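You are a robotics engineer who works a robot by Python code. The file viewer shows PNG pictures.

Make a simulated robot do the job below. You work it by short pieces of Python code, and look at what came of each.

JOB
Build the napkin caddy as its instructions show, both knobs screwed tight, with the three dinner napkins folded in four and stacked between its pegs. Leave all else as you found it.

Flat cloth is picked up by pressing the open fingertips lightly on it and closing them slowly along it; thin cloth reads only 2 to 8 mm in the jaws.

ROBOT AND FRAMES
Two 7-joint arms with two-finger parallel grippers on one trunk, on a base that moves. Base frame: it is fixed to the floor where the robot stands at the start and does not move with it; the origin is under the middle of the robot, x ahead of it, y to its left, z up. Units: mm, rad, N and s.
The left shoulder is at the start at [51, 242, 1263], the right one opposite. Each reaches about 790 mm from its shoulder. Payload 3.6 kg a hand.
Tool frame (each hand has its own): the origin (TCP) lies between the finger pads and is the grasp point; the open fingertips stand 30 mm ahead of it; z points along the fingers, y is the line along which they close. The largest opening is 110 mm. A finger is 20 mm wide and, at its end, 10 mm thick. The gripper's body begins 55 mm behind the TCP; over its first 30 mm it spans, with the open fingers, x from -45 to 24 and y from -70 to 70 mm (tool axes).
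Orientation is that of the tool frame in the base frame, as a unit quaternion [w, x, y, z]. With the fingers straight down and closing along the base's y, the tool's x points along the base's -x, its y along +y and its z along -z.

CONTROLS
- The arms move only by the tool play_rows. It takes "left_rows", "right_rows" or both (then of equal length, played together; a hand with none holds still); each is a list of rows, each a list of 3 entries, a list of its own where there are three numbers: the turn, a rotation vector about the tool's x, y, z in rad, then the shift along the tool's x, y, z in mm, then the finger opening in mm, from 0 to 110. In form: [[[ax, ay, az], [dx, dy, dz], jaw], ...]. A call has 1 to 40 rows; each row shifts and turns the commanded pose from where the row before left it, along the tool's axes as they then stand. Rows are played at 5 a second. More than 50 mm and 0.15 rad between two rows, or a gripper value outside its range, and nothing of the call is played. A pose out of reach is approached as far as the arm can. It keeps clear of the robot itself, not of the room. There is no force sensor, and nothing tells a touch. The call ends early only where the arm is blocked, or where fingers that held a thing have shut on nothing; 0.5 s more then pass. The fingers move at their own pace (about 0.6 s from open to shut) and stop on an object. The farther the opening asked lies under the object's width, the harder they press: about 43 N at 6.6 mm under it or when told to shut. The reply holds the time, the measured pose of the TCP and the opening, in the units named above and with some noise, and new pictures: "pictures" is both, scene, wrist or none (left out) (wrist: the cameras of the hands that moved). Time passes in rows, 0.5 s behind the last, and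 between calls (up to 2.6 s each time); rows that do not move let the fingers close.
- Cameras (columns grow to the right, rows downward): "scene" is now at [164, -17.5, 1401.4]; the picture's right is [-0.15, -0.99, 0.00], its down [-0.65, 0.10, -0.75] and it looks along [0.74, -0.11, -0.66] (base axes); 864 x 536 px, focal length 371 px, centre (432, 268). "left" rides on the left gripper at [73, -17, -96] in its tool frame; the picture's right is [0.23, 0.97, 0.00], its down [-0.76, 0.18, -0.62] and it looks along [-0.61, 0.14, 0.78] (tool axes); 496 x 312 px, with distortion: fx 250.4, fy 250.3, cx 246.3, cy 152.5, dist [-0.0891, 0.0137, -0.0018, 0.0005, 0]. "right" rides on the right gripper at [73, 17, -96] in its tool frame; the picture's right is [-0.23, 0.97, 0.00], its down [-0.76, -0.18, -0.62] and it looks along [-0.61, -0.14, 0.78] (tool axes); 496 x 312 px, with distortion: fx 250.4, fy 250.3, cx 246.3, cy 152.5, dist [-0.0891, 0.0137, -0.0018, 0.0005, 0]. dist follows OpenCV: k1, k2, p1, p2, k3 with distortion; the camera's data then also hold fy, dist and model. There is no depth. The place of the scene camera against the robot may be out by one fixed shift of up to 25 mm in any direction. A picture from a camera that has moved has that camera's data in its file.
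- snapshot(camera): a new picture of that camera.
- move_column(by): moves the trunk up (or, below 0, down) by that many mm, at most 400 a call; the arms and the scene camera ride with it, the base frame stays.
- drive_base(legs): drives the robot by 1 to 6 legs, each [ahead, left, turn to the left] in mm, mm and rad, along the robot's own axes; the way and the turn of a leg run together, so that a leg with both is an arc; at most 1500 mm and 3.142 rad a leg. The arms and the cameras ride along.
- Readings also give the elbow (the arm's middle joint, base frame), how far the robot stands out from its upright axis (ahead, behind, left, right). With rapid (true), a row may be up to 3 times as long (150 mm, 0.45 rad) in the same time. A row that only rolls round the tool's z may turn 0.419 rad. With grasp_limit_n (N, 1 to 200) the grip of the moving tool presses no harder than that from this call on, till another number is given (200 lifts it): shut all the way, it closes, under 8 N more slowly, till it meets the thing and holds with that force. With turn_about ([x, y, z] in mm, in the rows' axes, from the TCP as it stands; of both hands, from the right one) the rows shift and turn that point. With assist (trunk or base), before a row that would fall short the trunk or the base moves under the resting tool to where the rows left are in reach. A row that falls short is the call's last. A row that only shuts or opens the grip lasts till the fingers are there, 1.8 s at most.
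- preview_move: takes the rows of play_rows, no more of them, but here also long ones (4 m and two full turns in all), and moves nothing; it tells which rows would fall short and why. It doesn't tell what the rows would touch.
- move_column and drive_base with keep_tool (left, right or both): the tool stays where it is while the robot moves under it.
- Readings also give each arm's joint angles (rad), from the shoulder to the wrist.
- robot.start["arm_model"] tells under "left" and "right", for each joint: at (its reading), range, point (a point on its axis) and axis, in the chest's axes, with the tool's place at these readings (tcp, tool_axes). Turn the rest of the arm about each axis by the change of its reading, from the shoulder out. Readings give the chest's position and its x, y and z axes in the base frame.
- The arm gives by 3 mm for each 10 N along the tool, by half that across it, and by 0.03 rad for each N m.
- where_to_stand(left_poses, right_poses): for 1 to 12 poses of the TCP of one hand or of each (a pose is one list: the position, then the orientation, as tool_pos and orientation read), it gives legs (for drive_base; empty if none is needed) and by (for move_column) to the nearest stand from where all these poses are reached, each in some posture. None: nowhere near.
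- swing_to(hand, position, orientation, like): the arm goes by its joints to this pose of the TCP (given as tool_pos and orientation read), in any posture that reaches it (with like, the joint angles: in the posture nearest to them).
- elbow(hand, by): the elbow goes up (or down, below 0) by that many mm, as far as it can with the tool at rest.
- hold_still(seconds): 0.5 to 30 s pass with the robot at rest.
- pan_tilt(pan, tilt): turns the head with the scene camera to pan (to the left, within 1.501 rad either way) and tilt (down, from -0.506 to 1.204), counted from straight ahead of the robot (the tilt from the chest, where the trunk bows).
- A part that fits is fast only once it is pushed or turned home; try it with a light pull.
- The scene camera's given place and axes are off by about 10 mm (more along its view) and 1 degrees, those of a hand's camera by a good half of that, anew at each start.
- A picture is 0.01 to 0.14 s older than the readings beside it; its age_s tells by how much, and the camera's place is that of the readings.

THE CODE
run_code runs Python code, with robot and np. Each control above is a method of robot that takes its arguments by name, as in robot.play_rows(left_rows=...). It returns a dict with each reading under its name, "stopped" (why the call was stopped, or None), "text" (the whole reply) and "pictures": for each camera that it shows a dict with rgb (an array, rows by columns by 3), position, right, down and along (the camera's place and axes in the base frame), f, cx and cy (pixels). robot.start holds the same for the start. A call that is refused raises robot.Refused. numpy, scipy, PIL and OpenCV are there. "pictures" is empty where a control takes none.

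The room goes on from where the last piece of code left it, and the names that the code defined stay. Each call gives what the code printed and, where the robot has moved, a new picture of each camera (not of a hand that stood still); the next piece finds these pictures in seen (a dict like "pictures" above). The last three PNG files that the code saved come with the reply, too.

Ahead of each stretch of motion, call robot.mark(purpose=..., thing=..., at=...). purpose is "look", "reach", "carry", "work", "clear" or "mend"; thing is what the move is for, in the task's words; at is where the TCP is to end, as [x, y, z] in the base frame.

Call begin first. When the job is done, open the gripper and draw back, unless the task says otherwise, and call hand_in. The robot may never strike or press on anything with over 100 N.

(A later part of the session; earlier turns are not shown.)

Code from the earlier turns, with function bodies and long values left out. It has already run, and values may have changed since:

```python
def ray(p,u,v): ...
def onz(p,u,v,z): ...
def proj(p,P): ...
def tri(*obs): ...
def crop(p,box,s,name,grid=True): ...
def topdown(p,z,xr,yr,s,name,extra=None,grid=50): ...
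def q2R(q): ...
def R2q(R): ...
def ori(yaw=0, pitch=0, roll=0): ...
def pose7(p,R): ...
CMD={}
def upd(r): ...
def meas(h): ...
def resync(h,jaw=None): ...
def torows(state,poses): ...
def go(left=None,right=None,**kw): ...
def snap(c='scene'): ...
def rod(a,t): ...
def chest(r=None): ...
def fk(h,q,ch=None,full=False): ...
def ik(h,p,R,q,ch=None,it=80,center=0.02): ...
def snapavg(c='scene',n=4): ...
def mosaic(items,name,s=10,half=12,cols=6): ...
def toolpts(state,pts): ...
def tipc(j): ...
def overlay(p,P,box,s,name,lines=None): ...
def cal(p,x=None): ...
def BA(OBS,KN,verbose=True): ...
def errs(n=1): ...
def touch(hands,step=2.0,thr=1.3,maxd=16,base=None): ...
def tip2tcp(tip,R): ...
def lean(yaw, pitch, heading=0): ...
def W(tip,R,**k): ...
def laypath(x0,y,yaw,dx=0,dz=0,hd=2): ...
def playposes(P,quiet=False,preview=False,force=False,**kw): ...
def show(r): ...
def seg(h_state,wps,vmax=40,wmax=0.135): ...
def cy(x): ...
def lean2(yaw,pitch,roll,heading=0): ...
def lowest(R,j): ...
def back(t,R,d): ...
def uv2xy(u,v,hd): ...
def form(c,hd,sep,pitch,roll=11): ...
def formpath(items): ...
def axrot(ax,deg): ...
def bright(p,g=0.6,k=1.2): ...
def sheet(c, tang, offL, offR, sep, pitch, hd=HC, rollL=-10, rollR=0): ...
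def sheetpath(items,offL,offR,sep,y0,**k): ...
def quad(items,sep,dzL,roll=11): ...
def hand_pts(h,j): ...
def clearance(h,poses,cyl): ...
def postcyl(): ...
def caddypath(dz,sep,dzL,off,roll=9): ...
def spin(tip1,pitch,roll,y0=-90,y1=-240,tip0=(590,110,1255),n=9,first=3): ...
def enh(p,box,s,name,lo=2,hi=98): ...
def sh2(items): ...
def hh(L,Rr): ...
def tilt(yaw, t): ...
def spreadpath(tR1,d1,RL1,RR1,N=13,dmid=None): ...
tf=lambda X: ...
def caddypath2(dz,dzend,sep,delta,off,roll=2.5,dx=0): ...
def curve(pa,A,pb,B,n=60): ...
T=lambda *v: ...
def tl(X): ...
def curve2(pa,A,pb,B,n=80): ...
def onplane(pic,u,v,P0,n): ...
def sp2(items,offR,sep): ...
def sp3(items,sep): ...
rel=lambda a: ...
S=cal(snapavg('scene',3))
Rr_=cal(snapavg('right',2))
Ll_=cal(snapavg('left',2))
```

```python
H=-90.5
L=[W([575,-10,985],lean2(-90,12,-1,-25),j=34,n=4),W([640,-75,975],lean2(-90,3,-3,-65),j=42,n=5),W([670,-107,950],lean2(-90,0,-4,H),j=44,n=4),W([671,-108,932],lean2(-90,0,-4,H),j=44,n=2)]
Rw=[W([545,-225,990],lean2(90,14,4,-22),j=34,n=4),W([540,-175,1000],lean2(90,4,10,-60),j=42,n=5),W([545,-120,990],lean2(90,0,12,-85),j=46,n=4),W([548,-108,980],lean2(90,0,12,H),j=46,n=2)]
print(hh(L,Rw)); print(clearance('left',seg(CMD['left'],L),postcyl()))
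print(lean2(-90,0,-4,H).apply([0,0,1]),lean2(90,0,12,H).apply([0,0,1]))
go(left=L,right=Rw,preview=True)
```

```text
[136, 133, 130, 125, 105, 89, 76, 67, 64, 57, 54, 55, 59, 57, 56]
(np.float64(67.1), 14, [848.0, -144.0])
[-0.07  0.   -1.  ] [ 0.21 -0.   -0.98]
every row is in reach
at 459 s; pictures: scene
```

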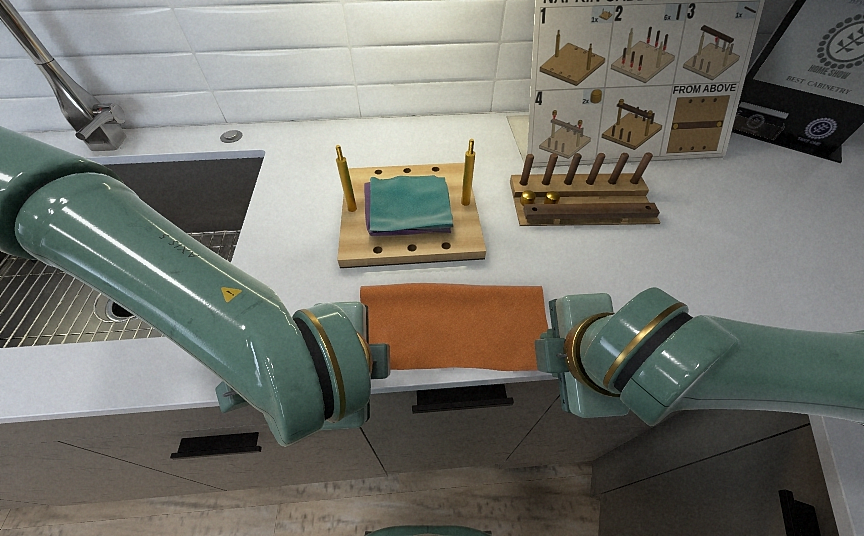

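```python
robot.mark(purpose='reach',thing='orange napkin',at=list(map(float,L[-1]['p'])))
r=go(left=L,right=Rw)
S=cal(snapavg('scene',2)); Rr_=cal(snapavg('right',2)); Ll_=cal(snapavg('left',2))
crop(Ll_,(0,0,496,312),2.4,'l.png');crop(Rr_,(0,0,496,312),2.4,'r.png')
```

```text
left [ 673.7 -109.5  963.2] open 42.3 err [ 0.6 -1.5  1.3] ang 0.005 q [1.443, 0.019, -1.628, 1.234, 1.997, -1.768, -1.36] elb [567.9, 151.1, 1195.2]
right [ 543.1 -107.4 1009.5] open 45.3 err [1.3 0.5 0.2] ang 0.009 q [1.333, 0.361, -1.524, 2.206, 1.84, -2.178, 2.541] elb [542.0, -391.2, 1168.0]
t 462.9 stopped None
at 463 s; pictures: scene, right, left, l.png, r.png
```

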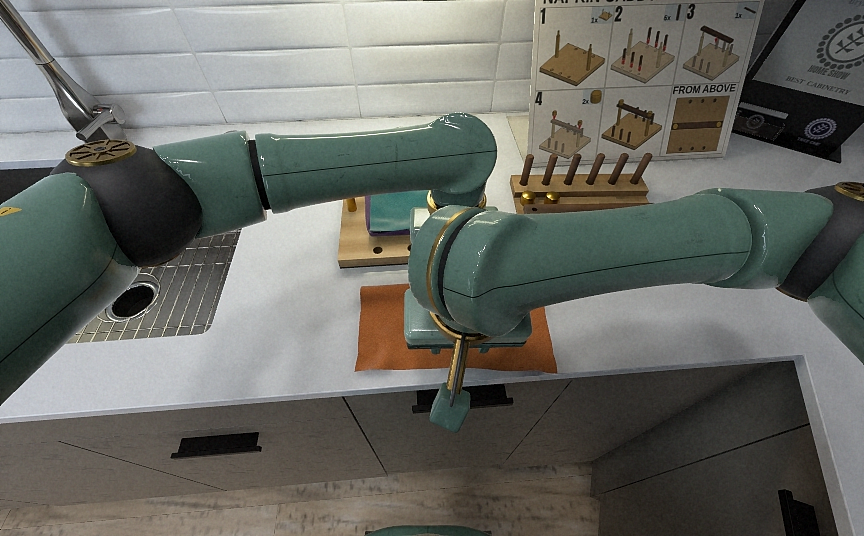

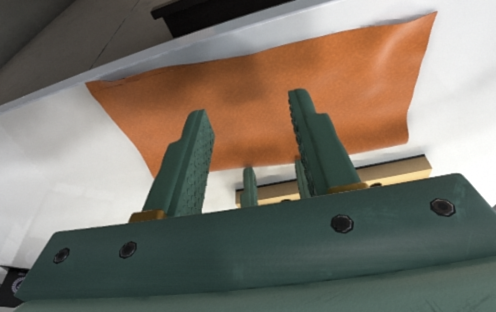

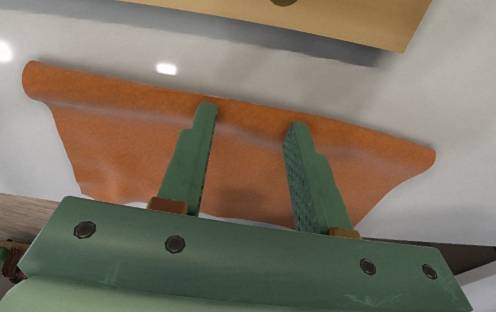

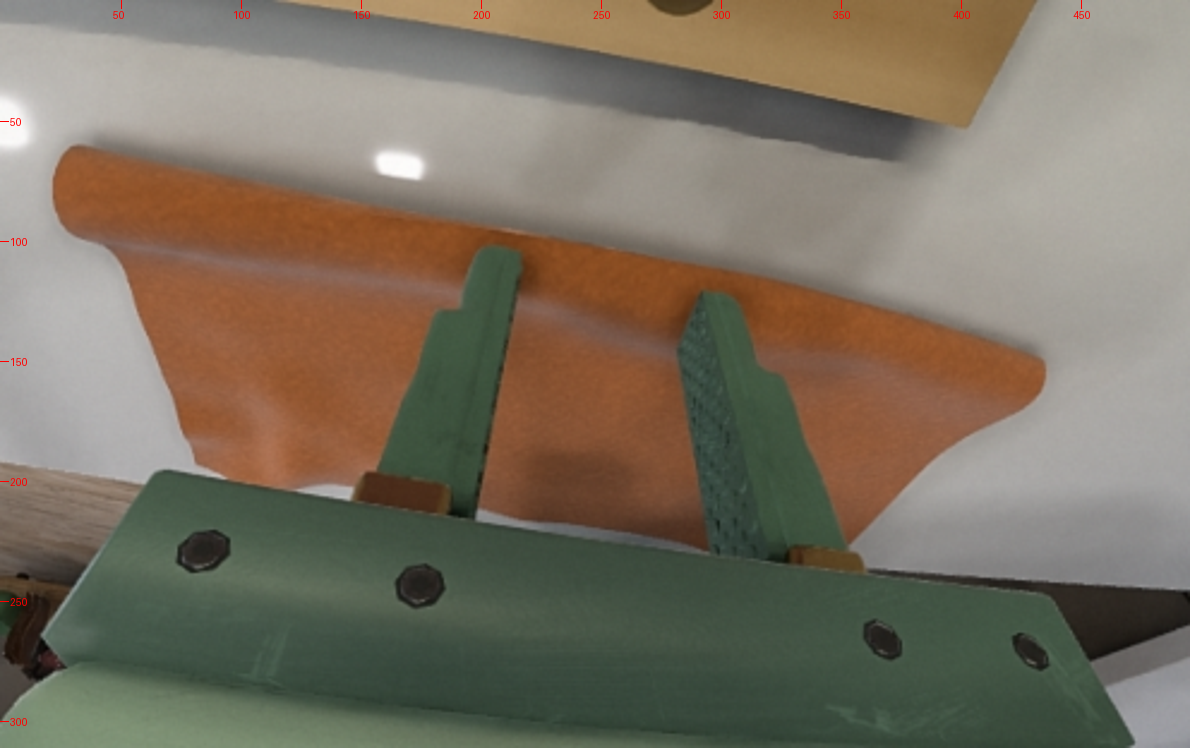

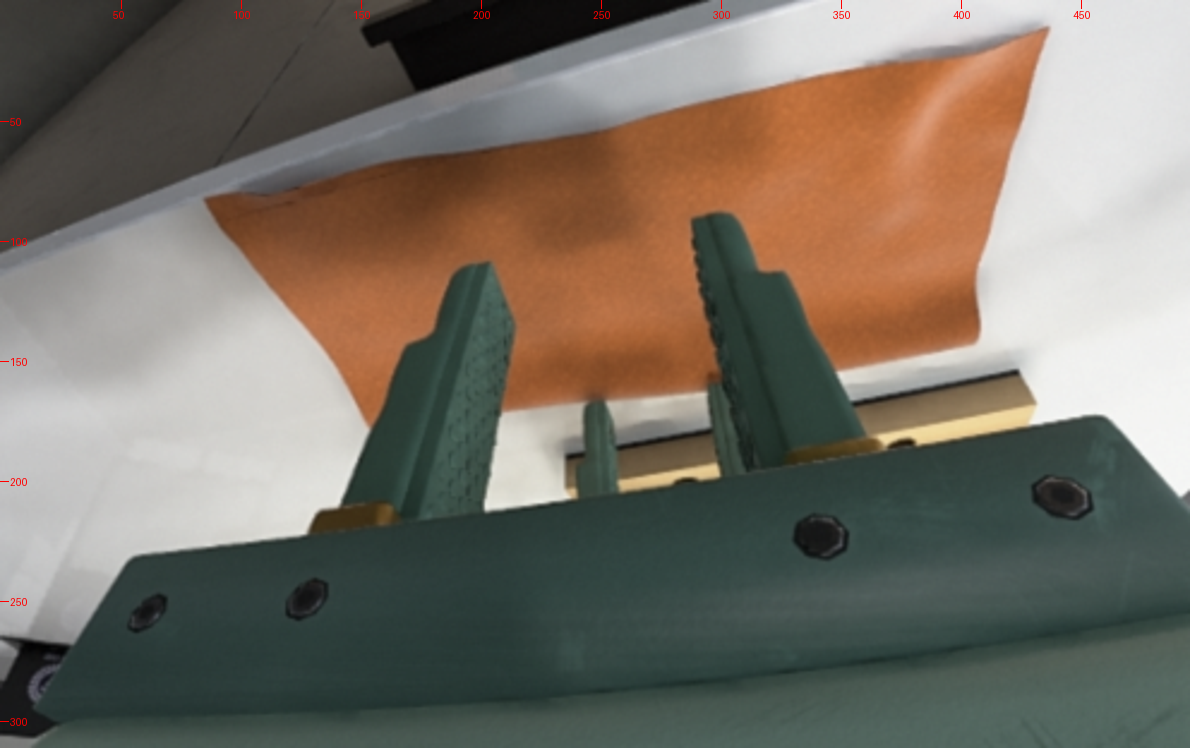

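```python
print('left cam: fold ends',onz(Ll_,21.5,77,922),onz(Ll_,435,157,922),'mid',onz(Ll_,250,104,915),onz(Ll_,250,104,920))
print('right cam: open',onz(Rr_,85,82.5,911),onz(Rr_,436,11,914),onz(Rr_,250,53.5,913),'fold',onz(Rr_,407,140,928),onz(Rr_,270,163.5,928))
print('tri',tri((Ll_,21.5,77),(Rr_,407.5,135)))
print('fingers in right cam',proj(Rr_,toolpts(meas('left'),tipc(42.3))))
print('scene',onz(S,355,370.5,914),onz(S,556.5,372,911))
```

```text
left cam: fold ends [666.1   32.37 922.  ] [ 667.84 -247.34  922.  ] mid [ 673.71 -106.57  915.  ] [ 676.68 -105.93  920.  ]
right cam: open [ 539.35 -241.79  911.  ] [546.62  27.79 914.  ] [ 549.82 -104.2   913.  ] fold [668.11  30.17 928.  ] [ 668.22 -109.78  928.  ]
tri (array([666.5,  32.1, 922.8]), [0.4, 0.4])
fingers in right cam [[292.09 171.02]
 [290.67 161.11]
 [253.57 176.91]
 [249.78 167.59]]
scene [547.99  23.29 914.  ] [ 541.41 -241.47  911.  ]
at 463 s; pictures: none, as the robot has not moved
```

```python
robot.mark(purpose='reach',thing='orange napkin',at=[672.,-107.,943.6])
r=go(left=[W([671,-106.5,919],lean2(-90,0,-2.5,H),j=45,n=2),W([671,-106.5,913.8],lean2(-90,0,-2,H),j=45,n=2)])
print(errs())
Ll_=cal(snapavg('left',2)); crop(Ll_,(120,40,400,230),4,'l.png')
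```

```text
left [ 673.1 -107.6  945.8] open 42.3 err [ 1.1 -1.1  2. ] ang 0.006 q [1.41, 0.026, -1.641, 1.246, 1.922, -1.726, -1.37] elb [565.9, 154.0, 1185.1]
right [ 543.  -107.6 1009.7] open 45.3 err [1.2 0.3 0.4] ang 0.009 q [1.332, 0.361, -1.522, 2.208, 1.84, -2.176, 2.539] elb [542.0, -392.0, 1167.9]
t 463.9 stopped None
{'left': array([ 1.05, -1.09,  2.02]), 'right': array([1.24, 0.35, 0.36])}
at 464 s; pictures: scene, left, l.png
```

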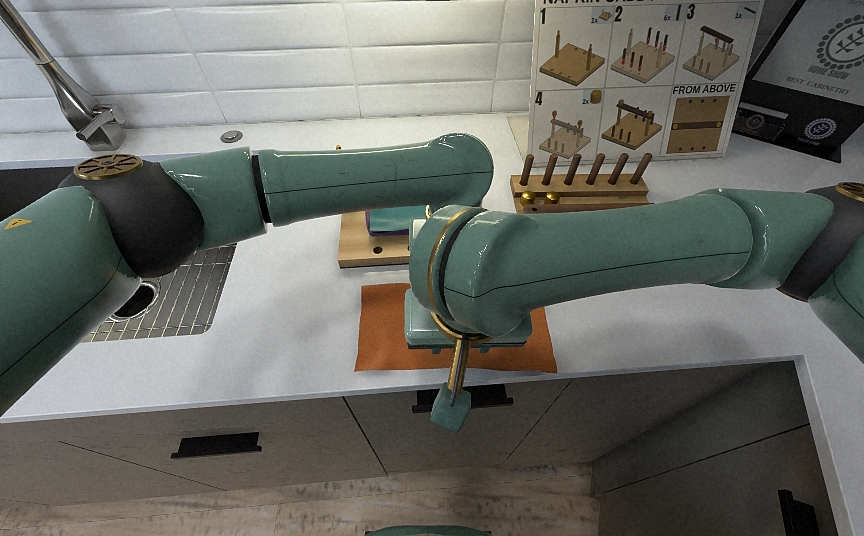

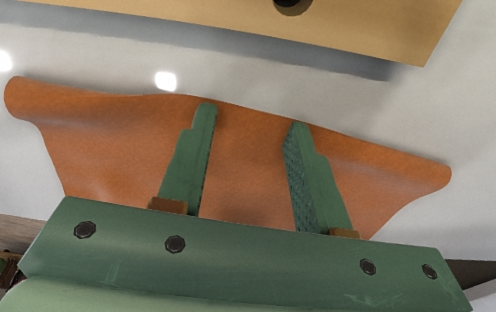

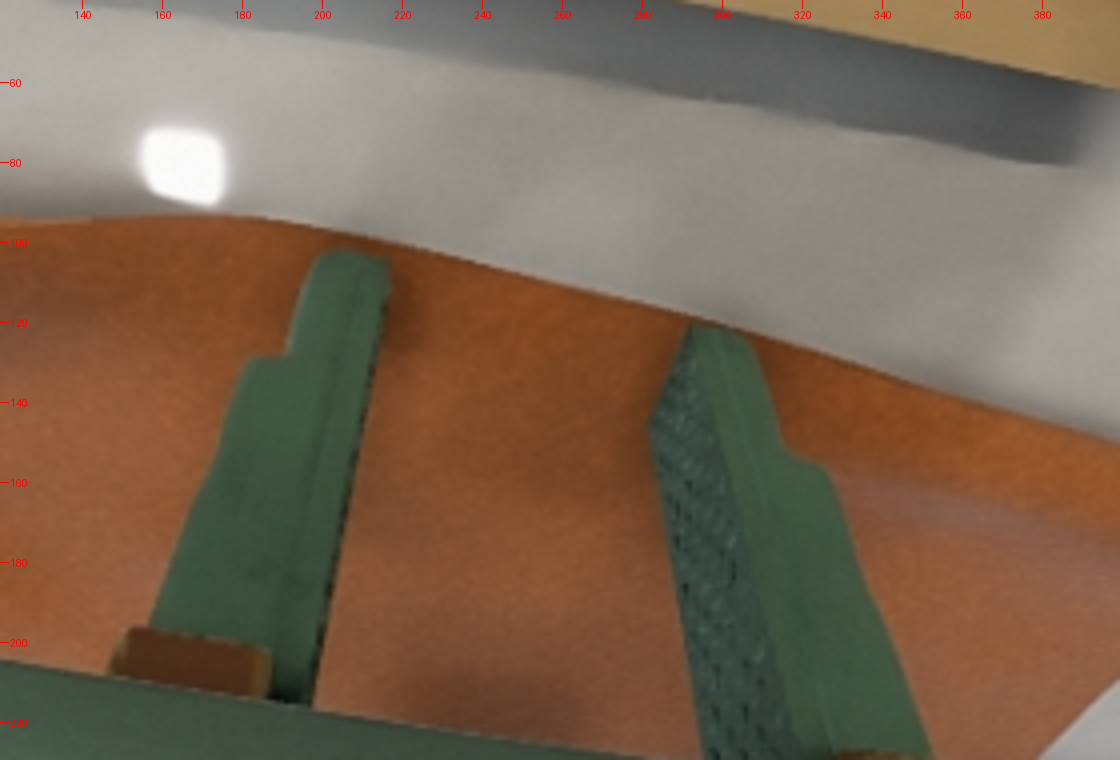

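```python
robot.mark(purpose='reach',thing='orange napkin',at=[673.,-107.,942.3])
r=go(left=[dict(d=[1,0,-1.6],n=1),dict(j=6,n=6),dict(j=0,n=1)])
print(errs())
Ll_=cal(snapavg('left',2)); crop(Ll_,(120,40,400,230),4,'l.png')
Rr_=cal(snapavg('right',2)); crop(Rr_,(60,0,450,220),3,'r.png')
```

```text
left [ 673.2 -108.2  945.7] open 1.6 err [ 0.2 -1.7  3.5] ang 0.010 q [1.408, 0.028, -1.641, 1.255, 1.909, -1.719, -1.368] elb [566.0, 154.0, 1184.0]
right [ 542.9 -107.8 1009.7] open 45.3 err [1.1 0.1 0.4] ang 0.009 q [1.332, 0.361, -1.522, 2.208, 1.84, -2.176, 2.539] elb [542.0, -392.0, 1167.9]
t 466.9 stopped None
{'left': array([ 0.15, -1.69,  3.52]), 'right': array([1.14, 0.15, 0.36])}
at 467 s; pictures: scene, left, l.png, r.png
```

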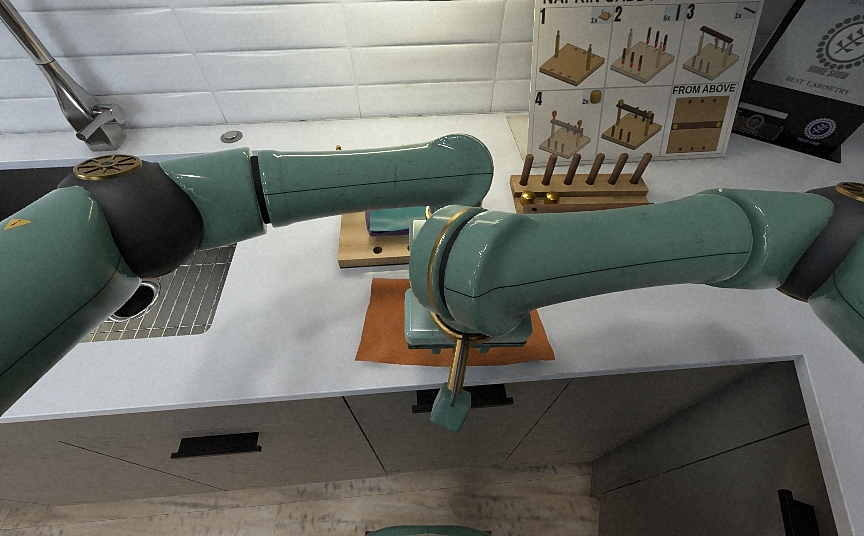

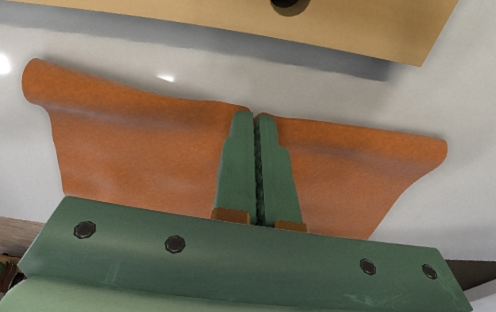

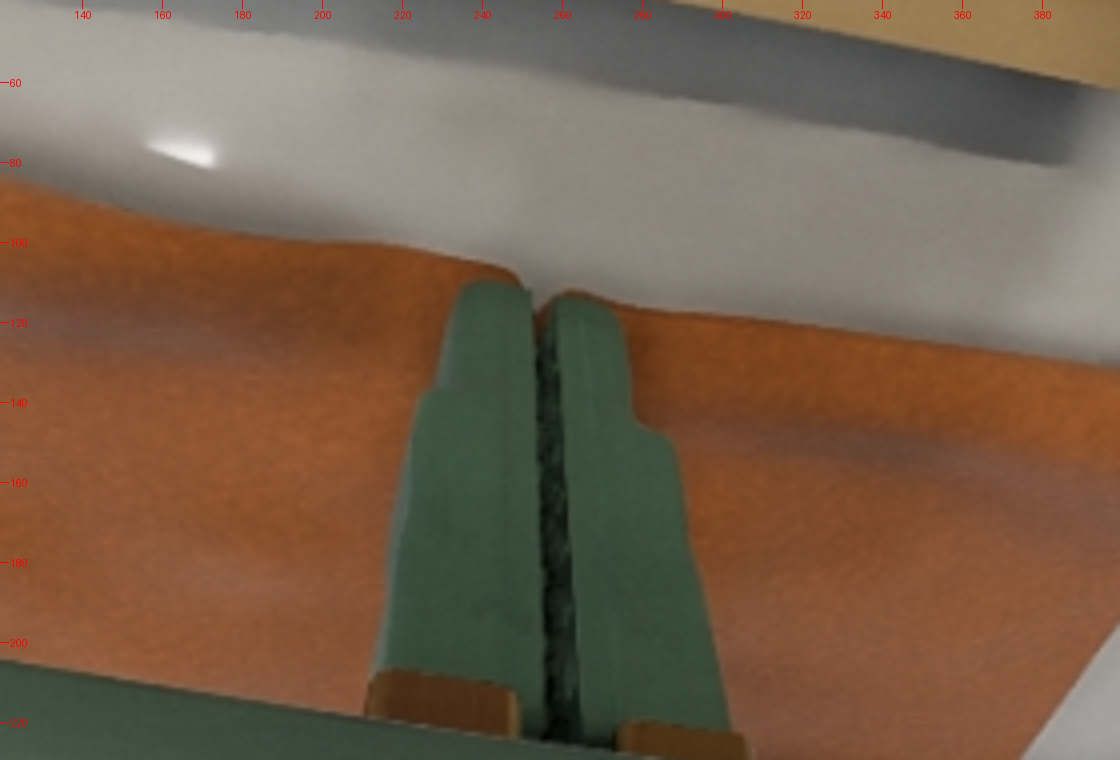

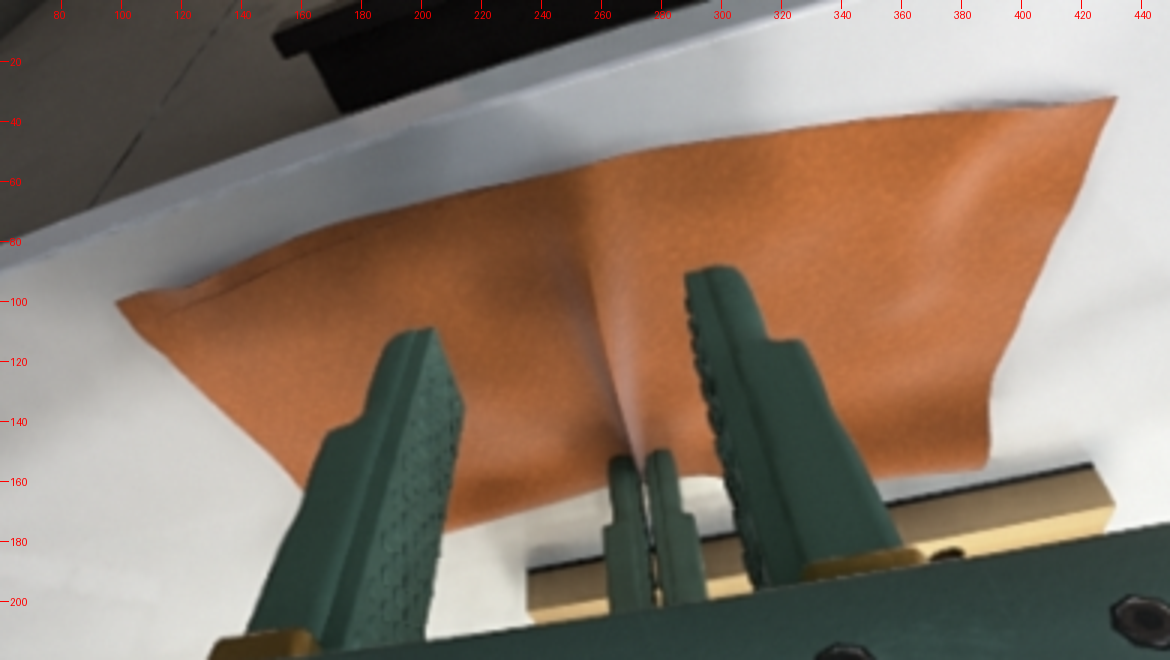

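```python
L=[W([672,-107,919],lean2(-90,0,-2,H),n=2),W([673,-107,960],lean2(-90,0,-8,H),n=4)]
robot.mark(purpose='work',thing='orange napkin',at=list(map(float,L[-1]['p'])))
r=go(left=L)
Ll_=cal(snapavg('left',2)); crop(Ll_,(60,0,440,230),3,'l.png')
Rr_=cal(snapavg('right',2)); crop(Rr_,(60,0,450,220),3,'r.png')
```

```text
left [ 678.3 -107.1  990.4] open 1.6 err [ 1.1 -0.1  0.7] ang 0.007 q [1.484, 0.005, -1.593, 1.171, 2.142, -1.866, -1.382] elb [571.0, 146.9, 1209.0]
right [ 543.2 -107.6 1009.6] open 45.3 err [1.4 0.3 0.3] ang 0.009 q [1.332, 0.361, -1.522, 2.208, 1.84, -2.176, 2.539] elb [542.0, -392.0, 1167.9]
t 469.3 stopped None
at 469 s; pictures: scene, left, l.png, r.png
```

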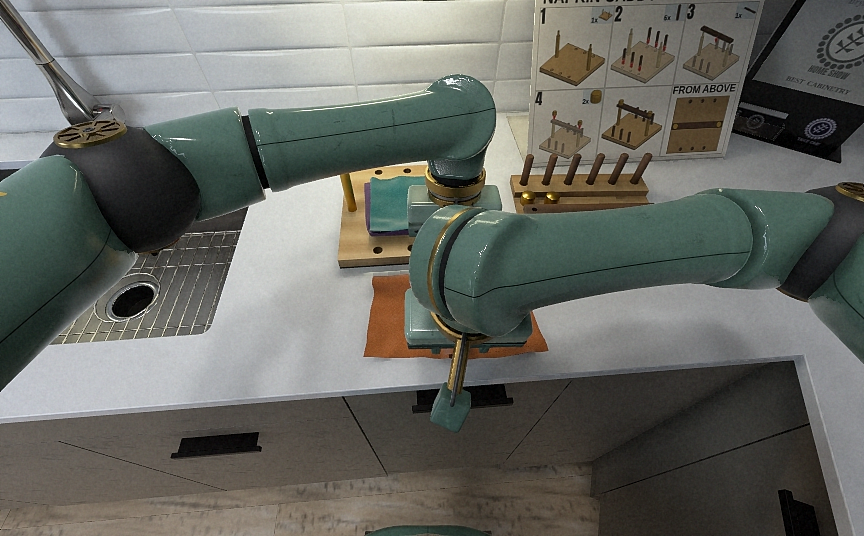

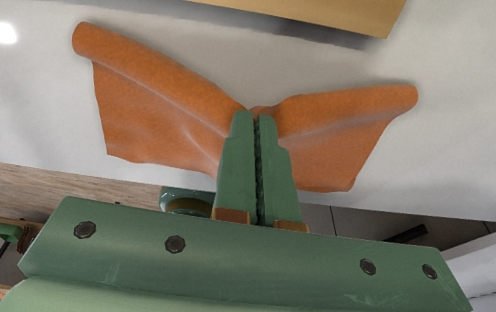

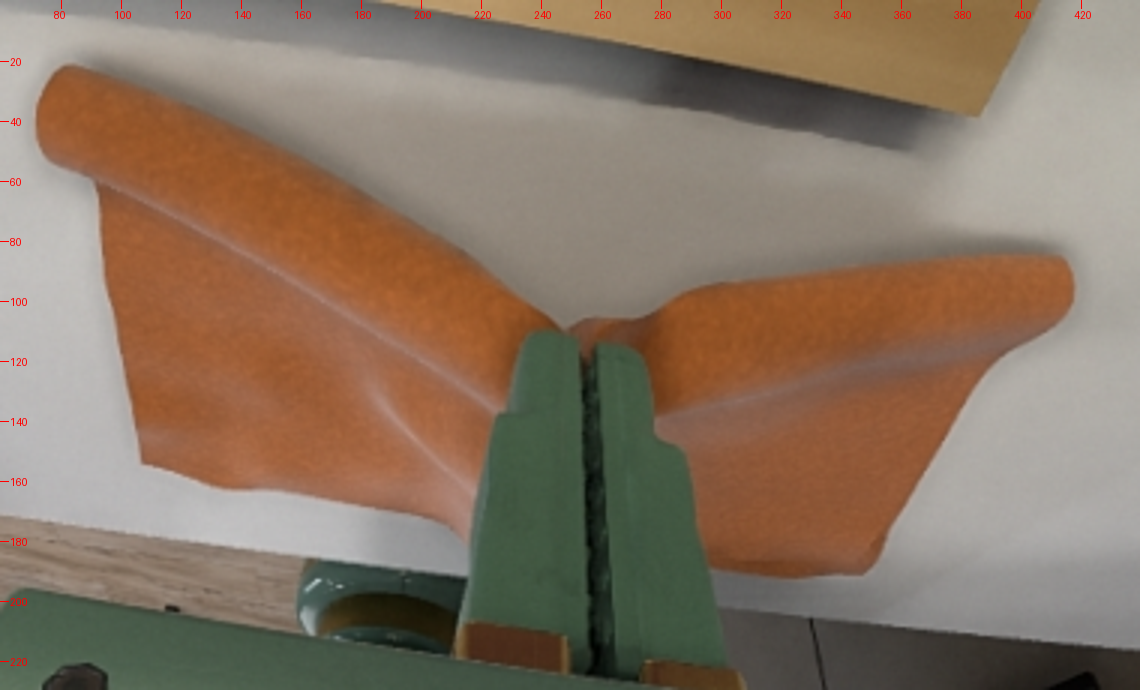

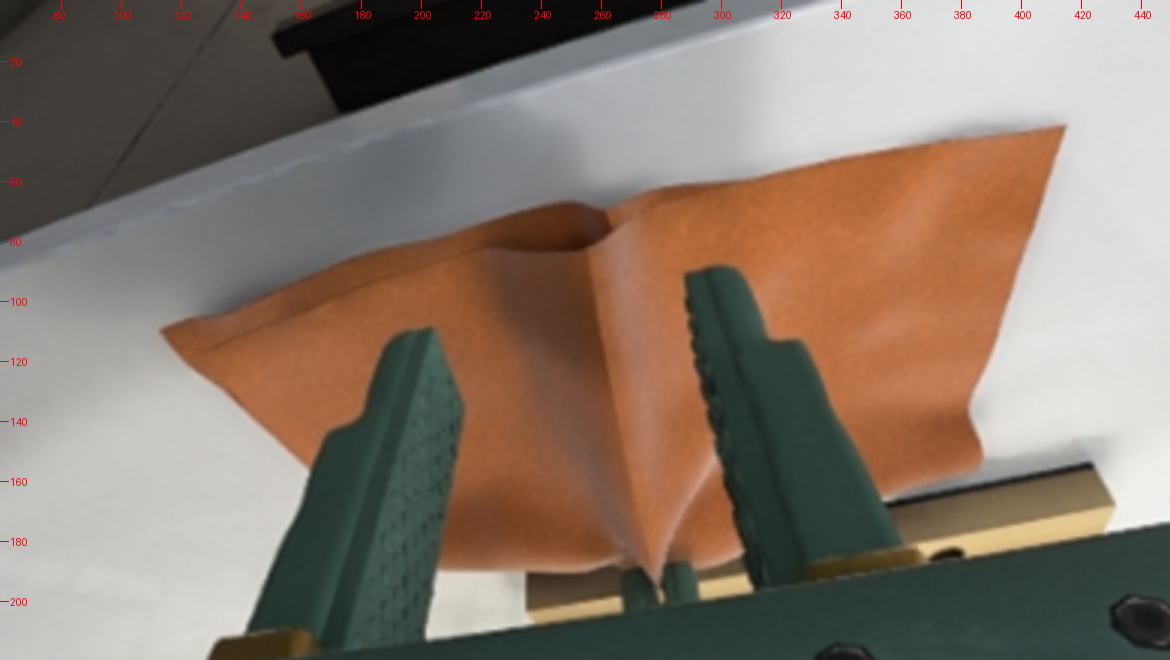

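```python
for nm,uv,z in [('bot apex',(250,67),918),('bot dimple',(262,70),912),('top apex',(256,83),928),('top foot R',(220,83),914),('bot foot R',(215,76),912),('foot L',(280,62),914),('cornerR bot',(113,109.5),911),('cornerR top',(127,117),914),('cornerL',(414.5,41.5),914)]:
    print(nm,onz(Rr_,*uv,z))
L=[W([672,-107,975],lean2(-90,0,-12,H),n=3)]
Rw=[W([560,-107,948],lean2(90,0,11,H),j=46,n=3)]
print(hh(L,Rw))
robot.mark(purpose='reach',thing='orange napkin',at=list(map(float,Rw[-1]['p'])))
R1_=Rr_
r=go(left=L,right=Rw)
Ll_=cal(snapavg('left',2)); crop(Ll_,(60,0,440,230),3,'l.png')
Rr_=cal(snapavg('right',3)); crop(Rr_,(100,20,420,220),3.8,'r.png')
```

```text
bot apex [ 558.02 -106.15  918.  ]
bot dimple [566.64 -98.11 912.  ]
top apex [ 566.21 -103.84  928.  ]
top foot R [ 568.59 -133.25  914.  ]
bot foot R [ 562.52 -135.58  912.  ]
foot L [561.87 -83.39 914.  ]
cornerR bot [ 571.58 -236.74  911.  ]
cornerR top [ 581.01 -227.17  914.  ]
cornerL [567.58  18.14 914.  ]
[61, 59, 60]
left [ 678.7 -107.2 1005.5] open 1.6 err [ 0.5 -0.1  1.2] ang 0.008 q [1.508, -0.016, -1.578, 1.105, 2.253, -1.939, -1.389] elb [571.1, 141.0, 1216.9]
right [ 556.2 -107.8  977. ] open 45.3 err [ 1.9 -0.8 -0.4] ang 0.009 q [1.236, 0.372, -1.517, 2.124, 1.724, -2.129, 2.416] elb [531.0, -395.0, 1142.0]
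t 470.4 stopped None
at 471 s; pictures: scene, right, left, l.png, r.png
```

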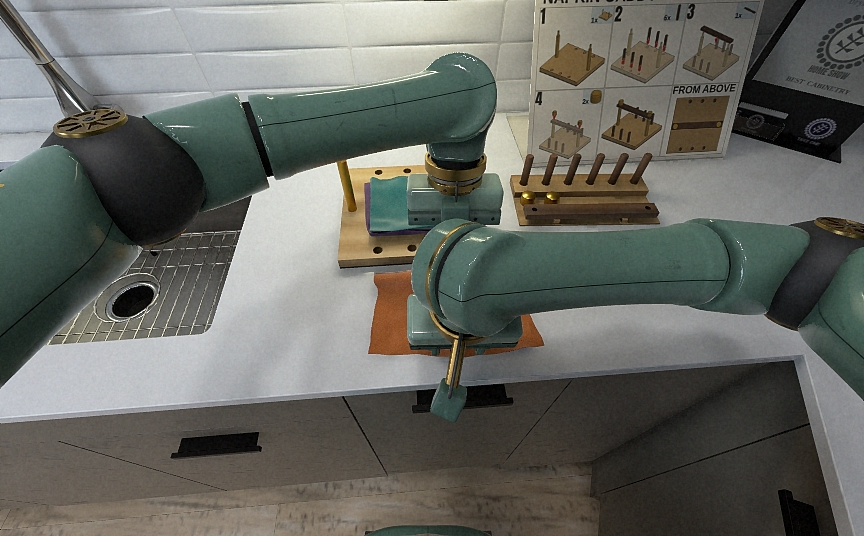

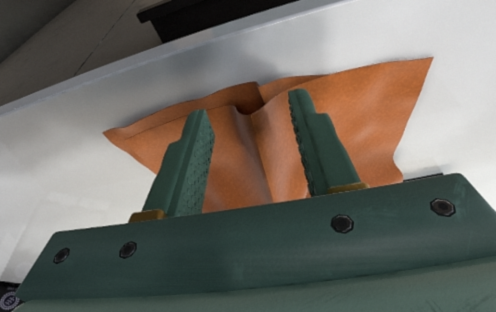

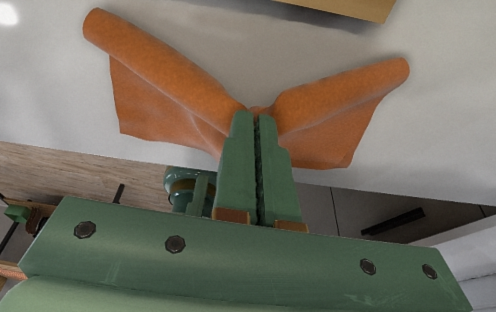

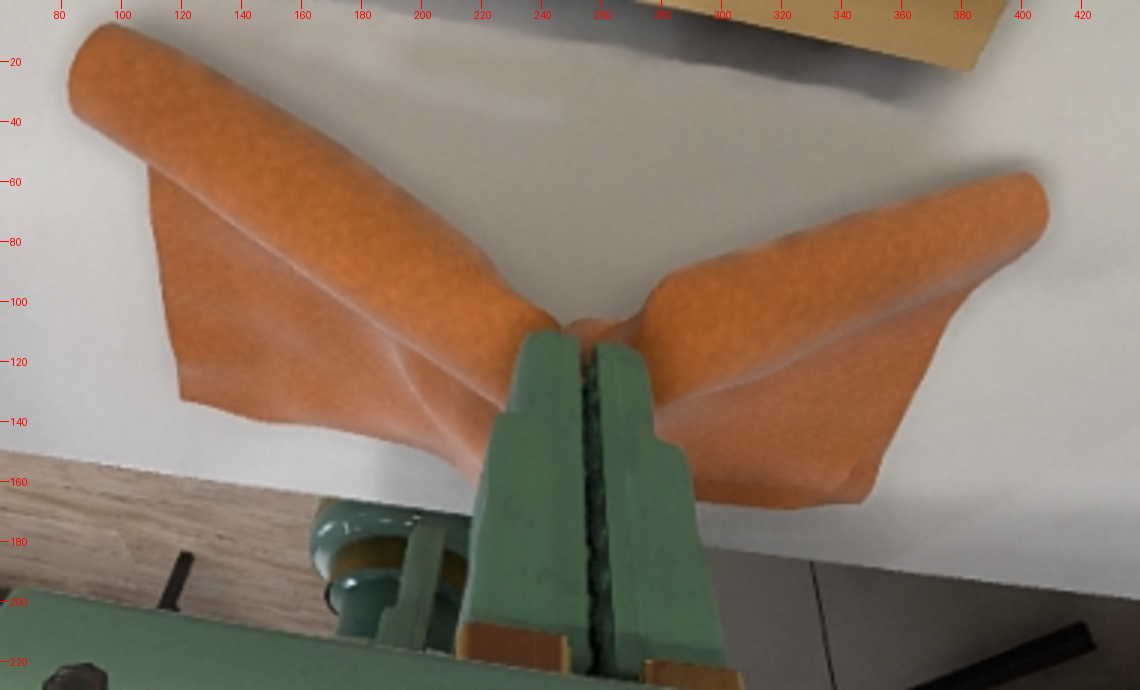

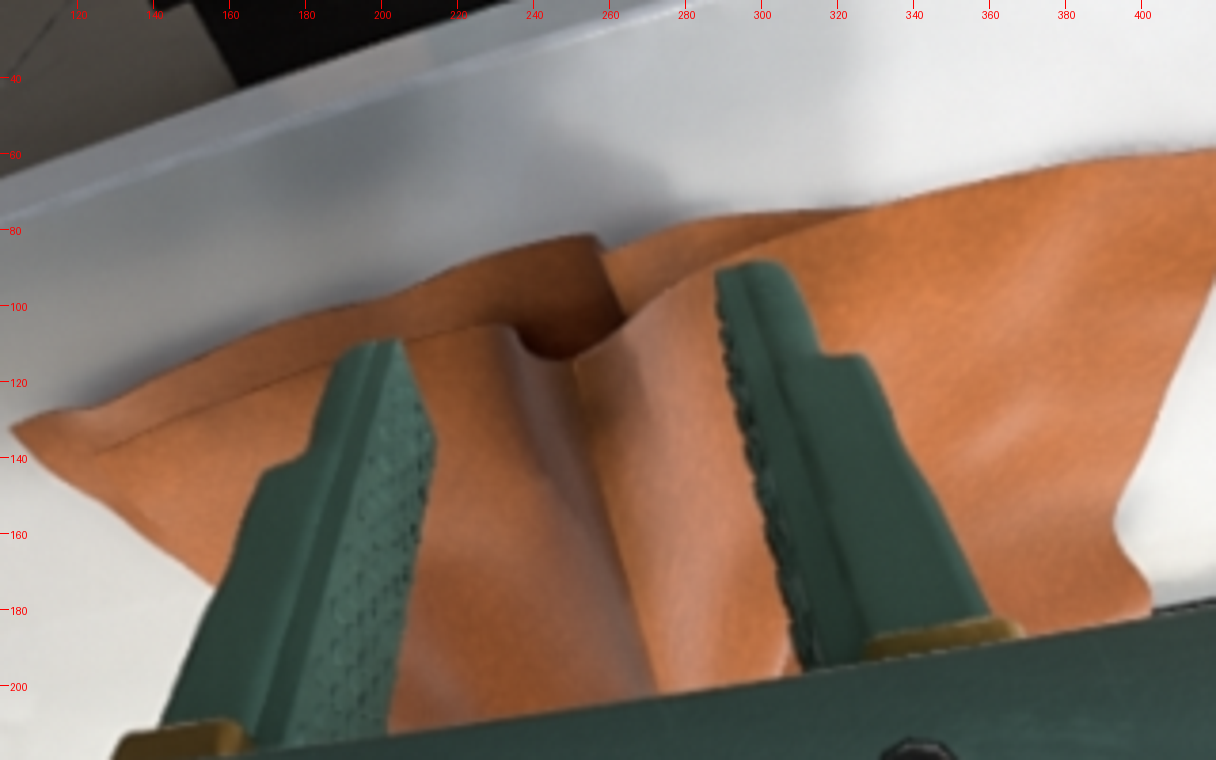

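```python
for nm,uv,zs in [('bot apex',(256,81.5),(912,920,928)),('bot ridge',(263,102),(915,925,935)),('bot foot L',(261,86),(912,)),('top apex',(248,114),(920,930,940)),('top foot R',(230,105),(914,920)),('top R',(200,111),(914,)),('bot foot R',(205,97),(912,)),('bot L',(290,76),(912,)),('top L',(295,86),(914,)),('cornerR bot',(102,132),(911,)),('cornerR top',(124,140),(914,)),('cornerL',(433,57.5),(914,))]:
    print(nm,[onz(Rr_,*uv,z) for z in zs])
print(Rr_['position'])
```

```text
bot apex [array([ 565.06, -102.42,  912.  ]), array([ 559.75, -101.77,  920.  ]), array([ 554.43, -101.13,  928.  ])]
bot ridge [array([ 580.75, -100.8 ,  915.  ]), array([ 572.84, -100.1 ,  925.  ]), array([564.94, -99.39, 935.  ])]
bot foot L [array([569.39, -99.85, 912.  ])]
top apex [array([ 584.58, -112.68,  920.  ]), array([ 576.1 , -111.07,  930.  ]), array([ 567.62, -109.46,  940.  ])]
top foot R [array([ 578.21, -124.15,  914.  ]), array([ 573.61, -122.74,  920.  ])]
top R [array([ 577.88, -146.72,  914.  ])]
bot foot R [array([ 568.42, -139.55,  912.  ])]
bot L [array([566.39, -79.81, 912.  ])]
top L [array([573.6 , -77.48, 914.  ])]
cornerR bot [array([ 579.49, -233.22,  911.  ])]
cornerR top [array([ 590.1 , -218.35,  914.  ])]
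cornerL [array([572.26,  12.84, 914.  ])]
[ 469.83  -90.9  1055.34]
at 471 s; pictures: none, as the robot has not moved
```

```python
Rw=[W([584,-106,932],lean2(90,0,8,H),j=46,n=2),W([588,-106,919],lean2(90,0,6,H),j=46,n=2),W([588,-106,913.3],lean2(90,0,6,H),j=46,n=2)]
print(hh([dict(d=[0,0,0])],Rw))
robot.mark(purpose='reach',thing='orange napkin',at=list(map(float,Rw[-1]['p'])))
r=go(right=Rw)
print(errs())
Rr_=cal(snapavg('right',3)); crop(Rr_,(100,20,420,220),3.8,'r.png')
```

```text
[47, 32, 27, 23, 24, 24]
left [ 678.4 -107.4 1005.2] open 1.6 err [ 0.2 -0.3  0.9] ang 0.008 q [1.506, -0.017, -1.578, 1.101, 2.251, -1.939, -1.393] elb [571.0, 140.1, 1216.0]
right [ 586.5 -106.3  946.8] open 45.3 err [ 1.6 -0.3  3.7] ang 0.007 q [1.14, 0.361, -1.44, 1.936, 1.681, -2.058, 2.187] elb [519.9, -390.9, 1118.2]
t 472.0 stopped None
{'left': array([ 0.16, -0.35,  0.86]), 'right': array([ 1.64, -0.33,  3.66])}
at 472 s; pictures: scene, right, r.png
```

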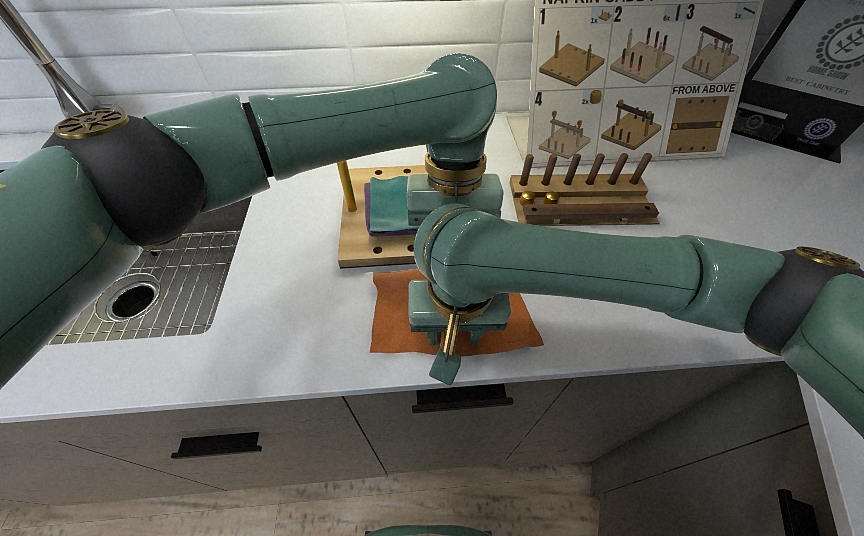

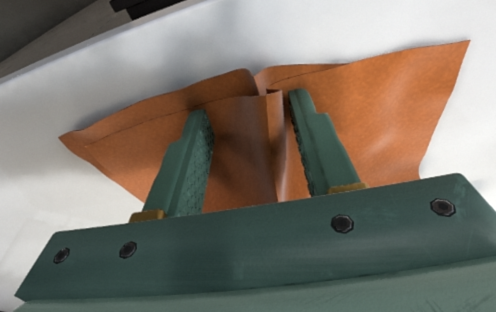

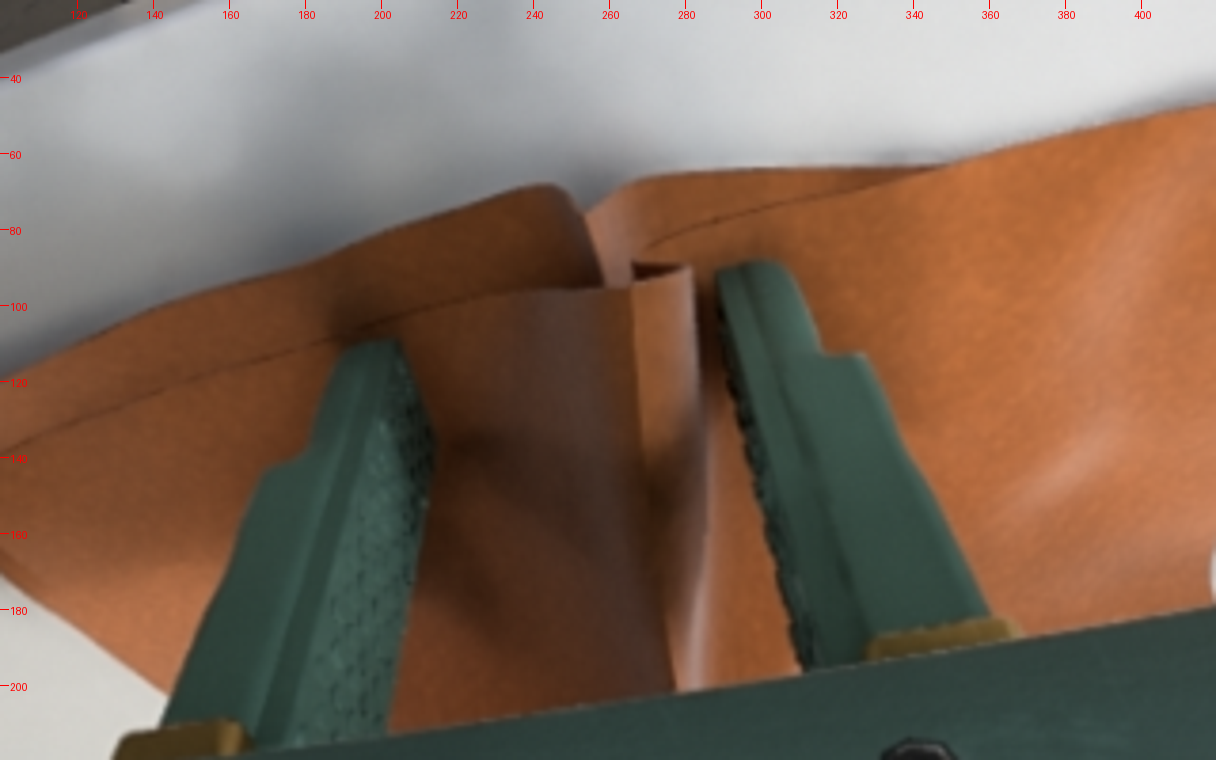

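```python
robot.mark(purpose='reach',thing='orange napkin',at=list(map(float,CMD['right'][0])))
r=go(right=[dict(d=[0,0,0.8],j=6,n=6),dict(d=[0,0,1.5],j=0,n=1),dict(j=0,n=1)])
print(errs())
Rr_=cal(snapavg('right',3)); crop(Rr_,(100,20,420,220),3.8,'r.png')
```

```text
left [ 678.6 -107.3 1005.1] open 1.6 err [ 0.4 -0.2  0.8] ang 0.008 q [1.506, -0.017, -1.578, 1.103, 2.251, -1.939, -1.391] elb [571.0, 140.1, 1216.0]
right [ 586.7 -105.7  947.1] open 2.8 err [1.8 0.3 1.7] ang 0.004 q [1.147, 0.358, -1.443, 1.93, 1.689, -2.061, 2.194] elb [520.9, -390.0, 1119.1]
t 475.4 stopped None
{'left': array([ 0.36, -0.25,  0.76]), 'right': array([1.84, 0.27, 1.66])}
at 475 s; pictures: scene, right, r.png
```

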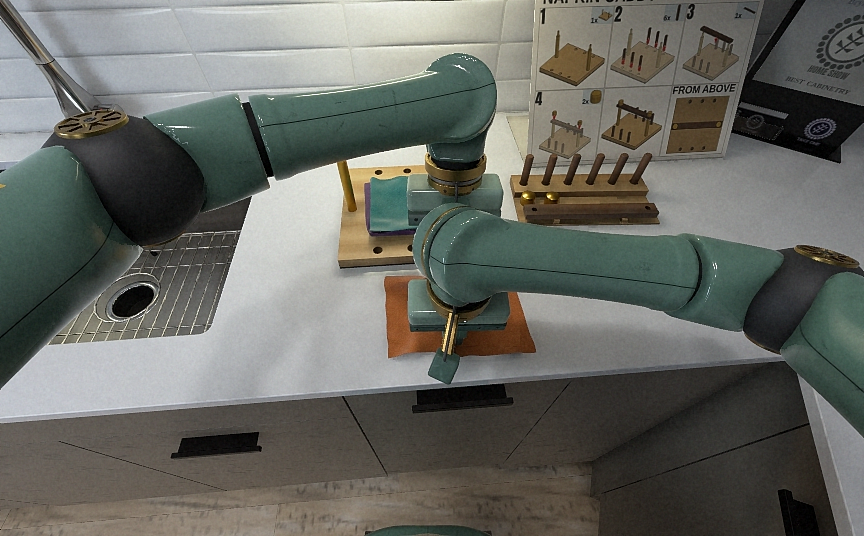

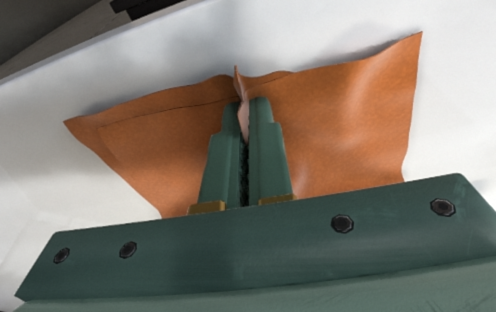

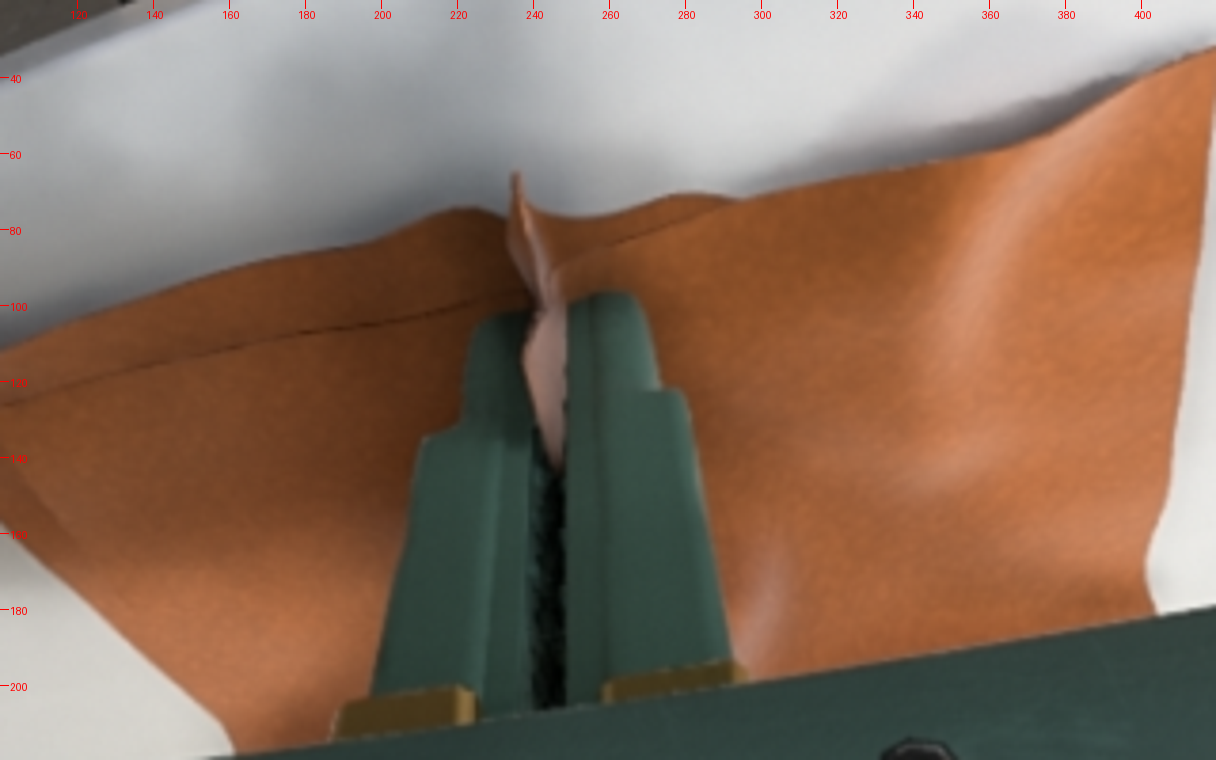

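```python
sep=104
P0=dict(left=[W([674,-107,978],lean2(-90,0,-11,H),n=1),W([682,-106,990],lean2(-90,0,-8,H),n=3)],right=[W([588,-106,923],lean2(90,0,6,H),n=1),W([580,-105,975],lean2(90,0,6,H),n=3)])
Q=quad([([633,-100,1030],-86,0,2),([643,-85,1060],-62,3,3),([670,-68,1072],-28,12,5),([705,-51,1080],3.3,22,5)],sep,8,roll=5)
PP={h:P0[h]+Q[h] for h in Q}
print(hh(PP['left'],PP['right']))
for h in PP: print(h,clearance(h,seg(CMD[h],PP[h]),postcyl()))
a=seg(CMD['left'],PP['left']);b=seg(CMD['right'],PP['right'])
print([round(np.linalg.norm(x[0]+x[1].apply([0,0,30])-y[0]-y[1].apply([0,0,30]))) for x,y in zip(a,b)])
go(**PP,preview=True)
```

```text
[23, 27, 30, 32, 29, 27, 25, 25, 27, 24, 22, 22, 24, 27, 24, 23, 23, 24, 27]
left (np.float64(59.5), 0, [848.0, -144.0])
right (np.float64(130.8), 18, [848.0, -144.0])
[102, 100, 101, 103, 104, 104, 102, 102, 104, 101, 100, 100, 101, 104, 102, 100, 100, 102, 104]
every row is in reach
at 475 s; pictures: scene
```

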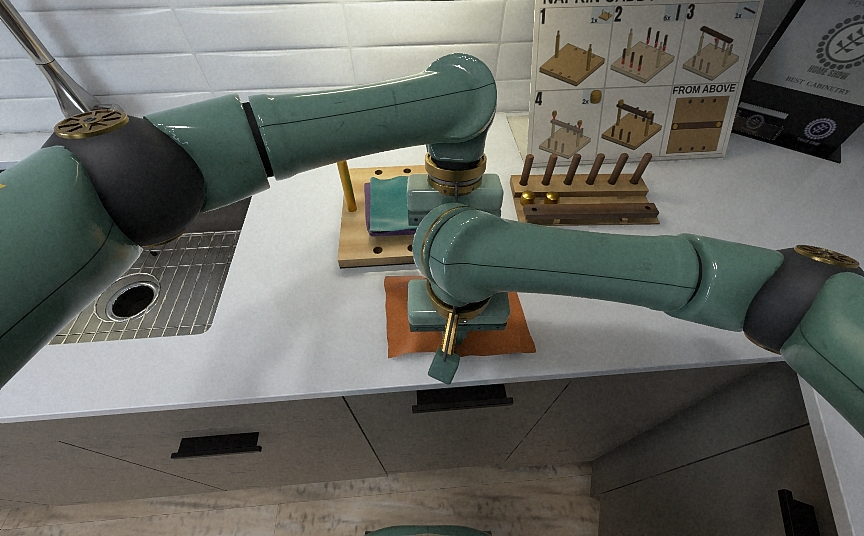

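```python
robot.mark(purpose='carry',thing='orange napkin',at=list(map(float,PP['right'][-1]['p'])))
r=go(**PP)
S=cal(snapavg('scene',4)); Rr_=cal(snapavg('right',3)); Ll_=cal(snapavg('left',3))
crop(S,(320,130,520,330),5,'s2.png'); crop(Ll_,(120,0,400,220),4,'l.png'); crop(Rr_,(100,0,380,220),4,'r.png')
```

```text
left [ 690.7    2.2 1114.1] open 1.6 err [ 0.8 -0.6  1.7] ang 0.007 q [1.922, 0.476, -1.791, 1.925, 1.815, -1.532, 0.424] elb [547.0, 292.9, 1333.0]
right [ 699.5 -105.8 1103.2] open 2.5 err [1.8 0.3 0.2] ang 0.009 q [1.192, 0.251, -0.96, 1.824, 1.761, -2.407, 0.424] elb [537.9, -363.1, 1140.1]
t 479.6 stopped None
at 481 s; pictures: scene, right, left, s2.png, l.png, r.png
```

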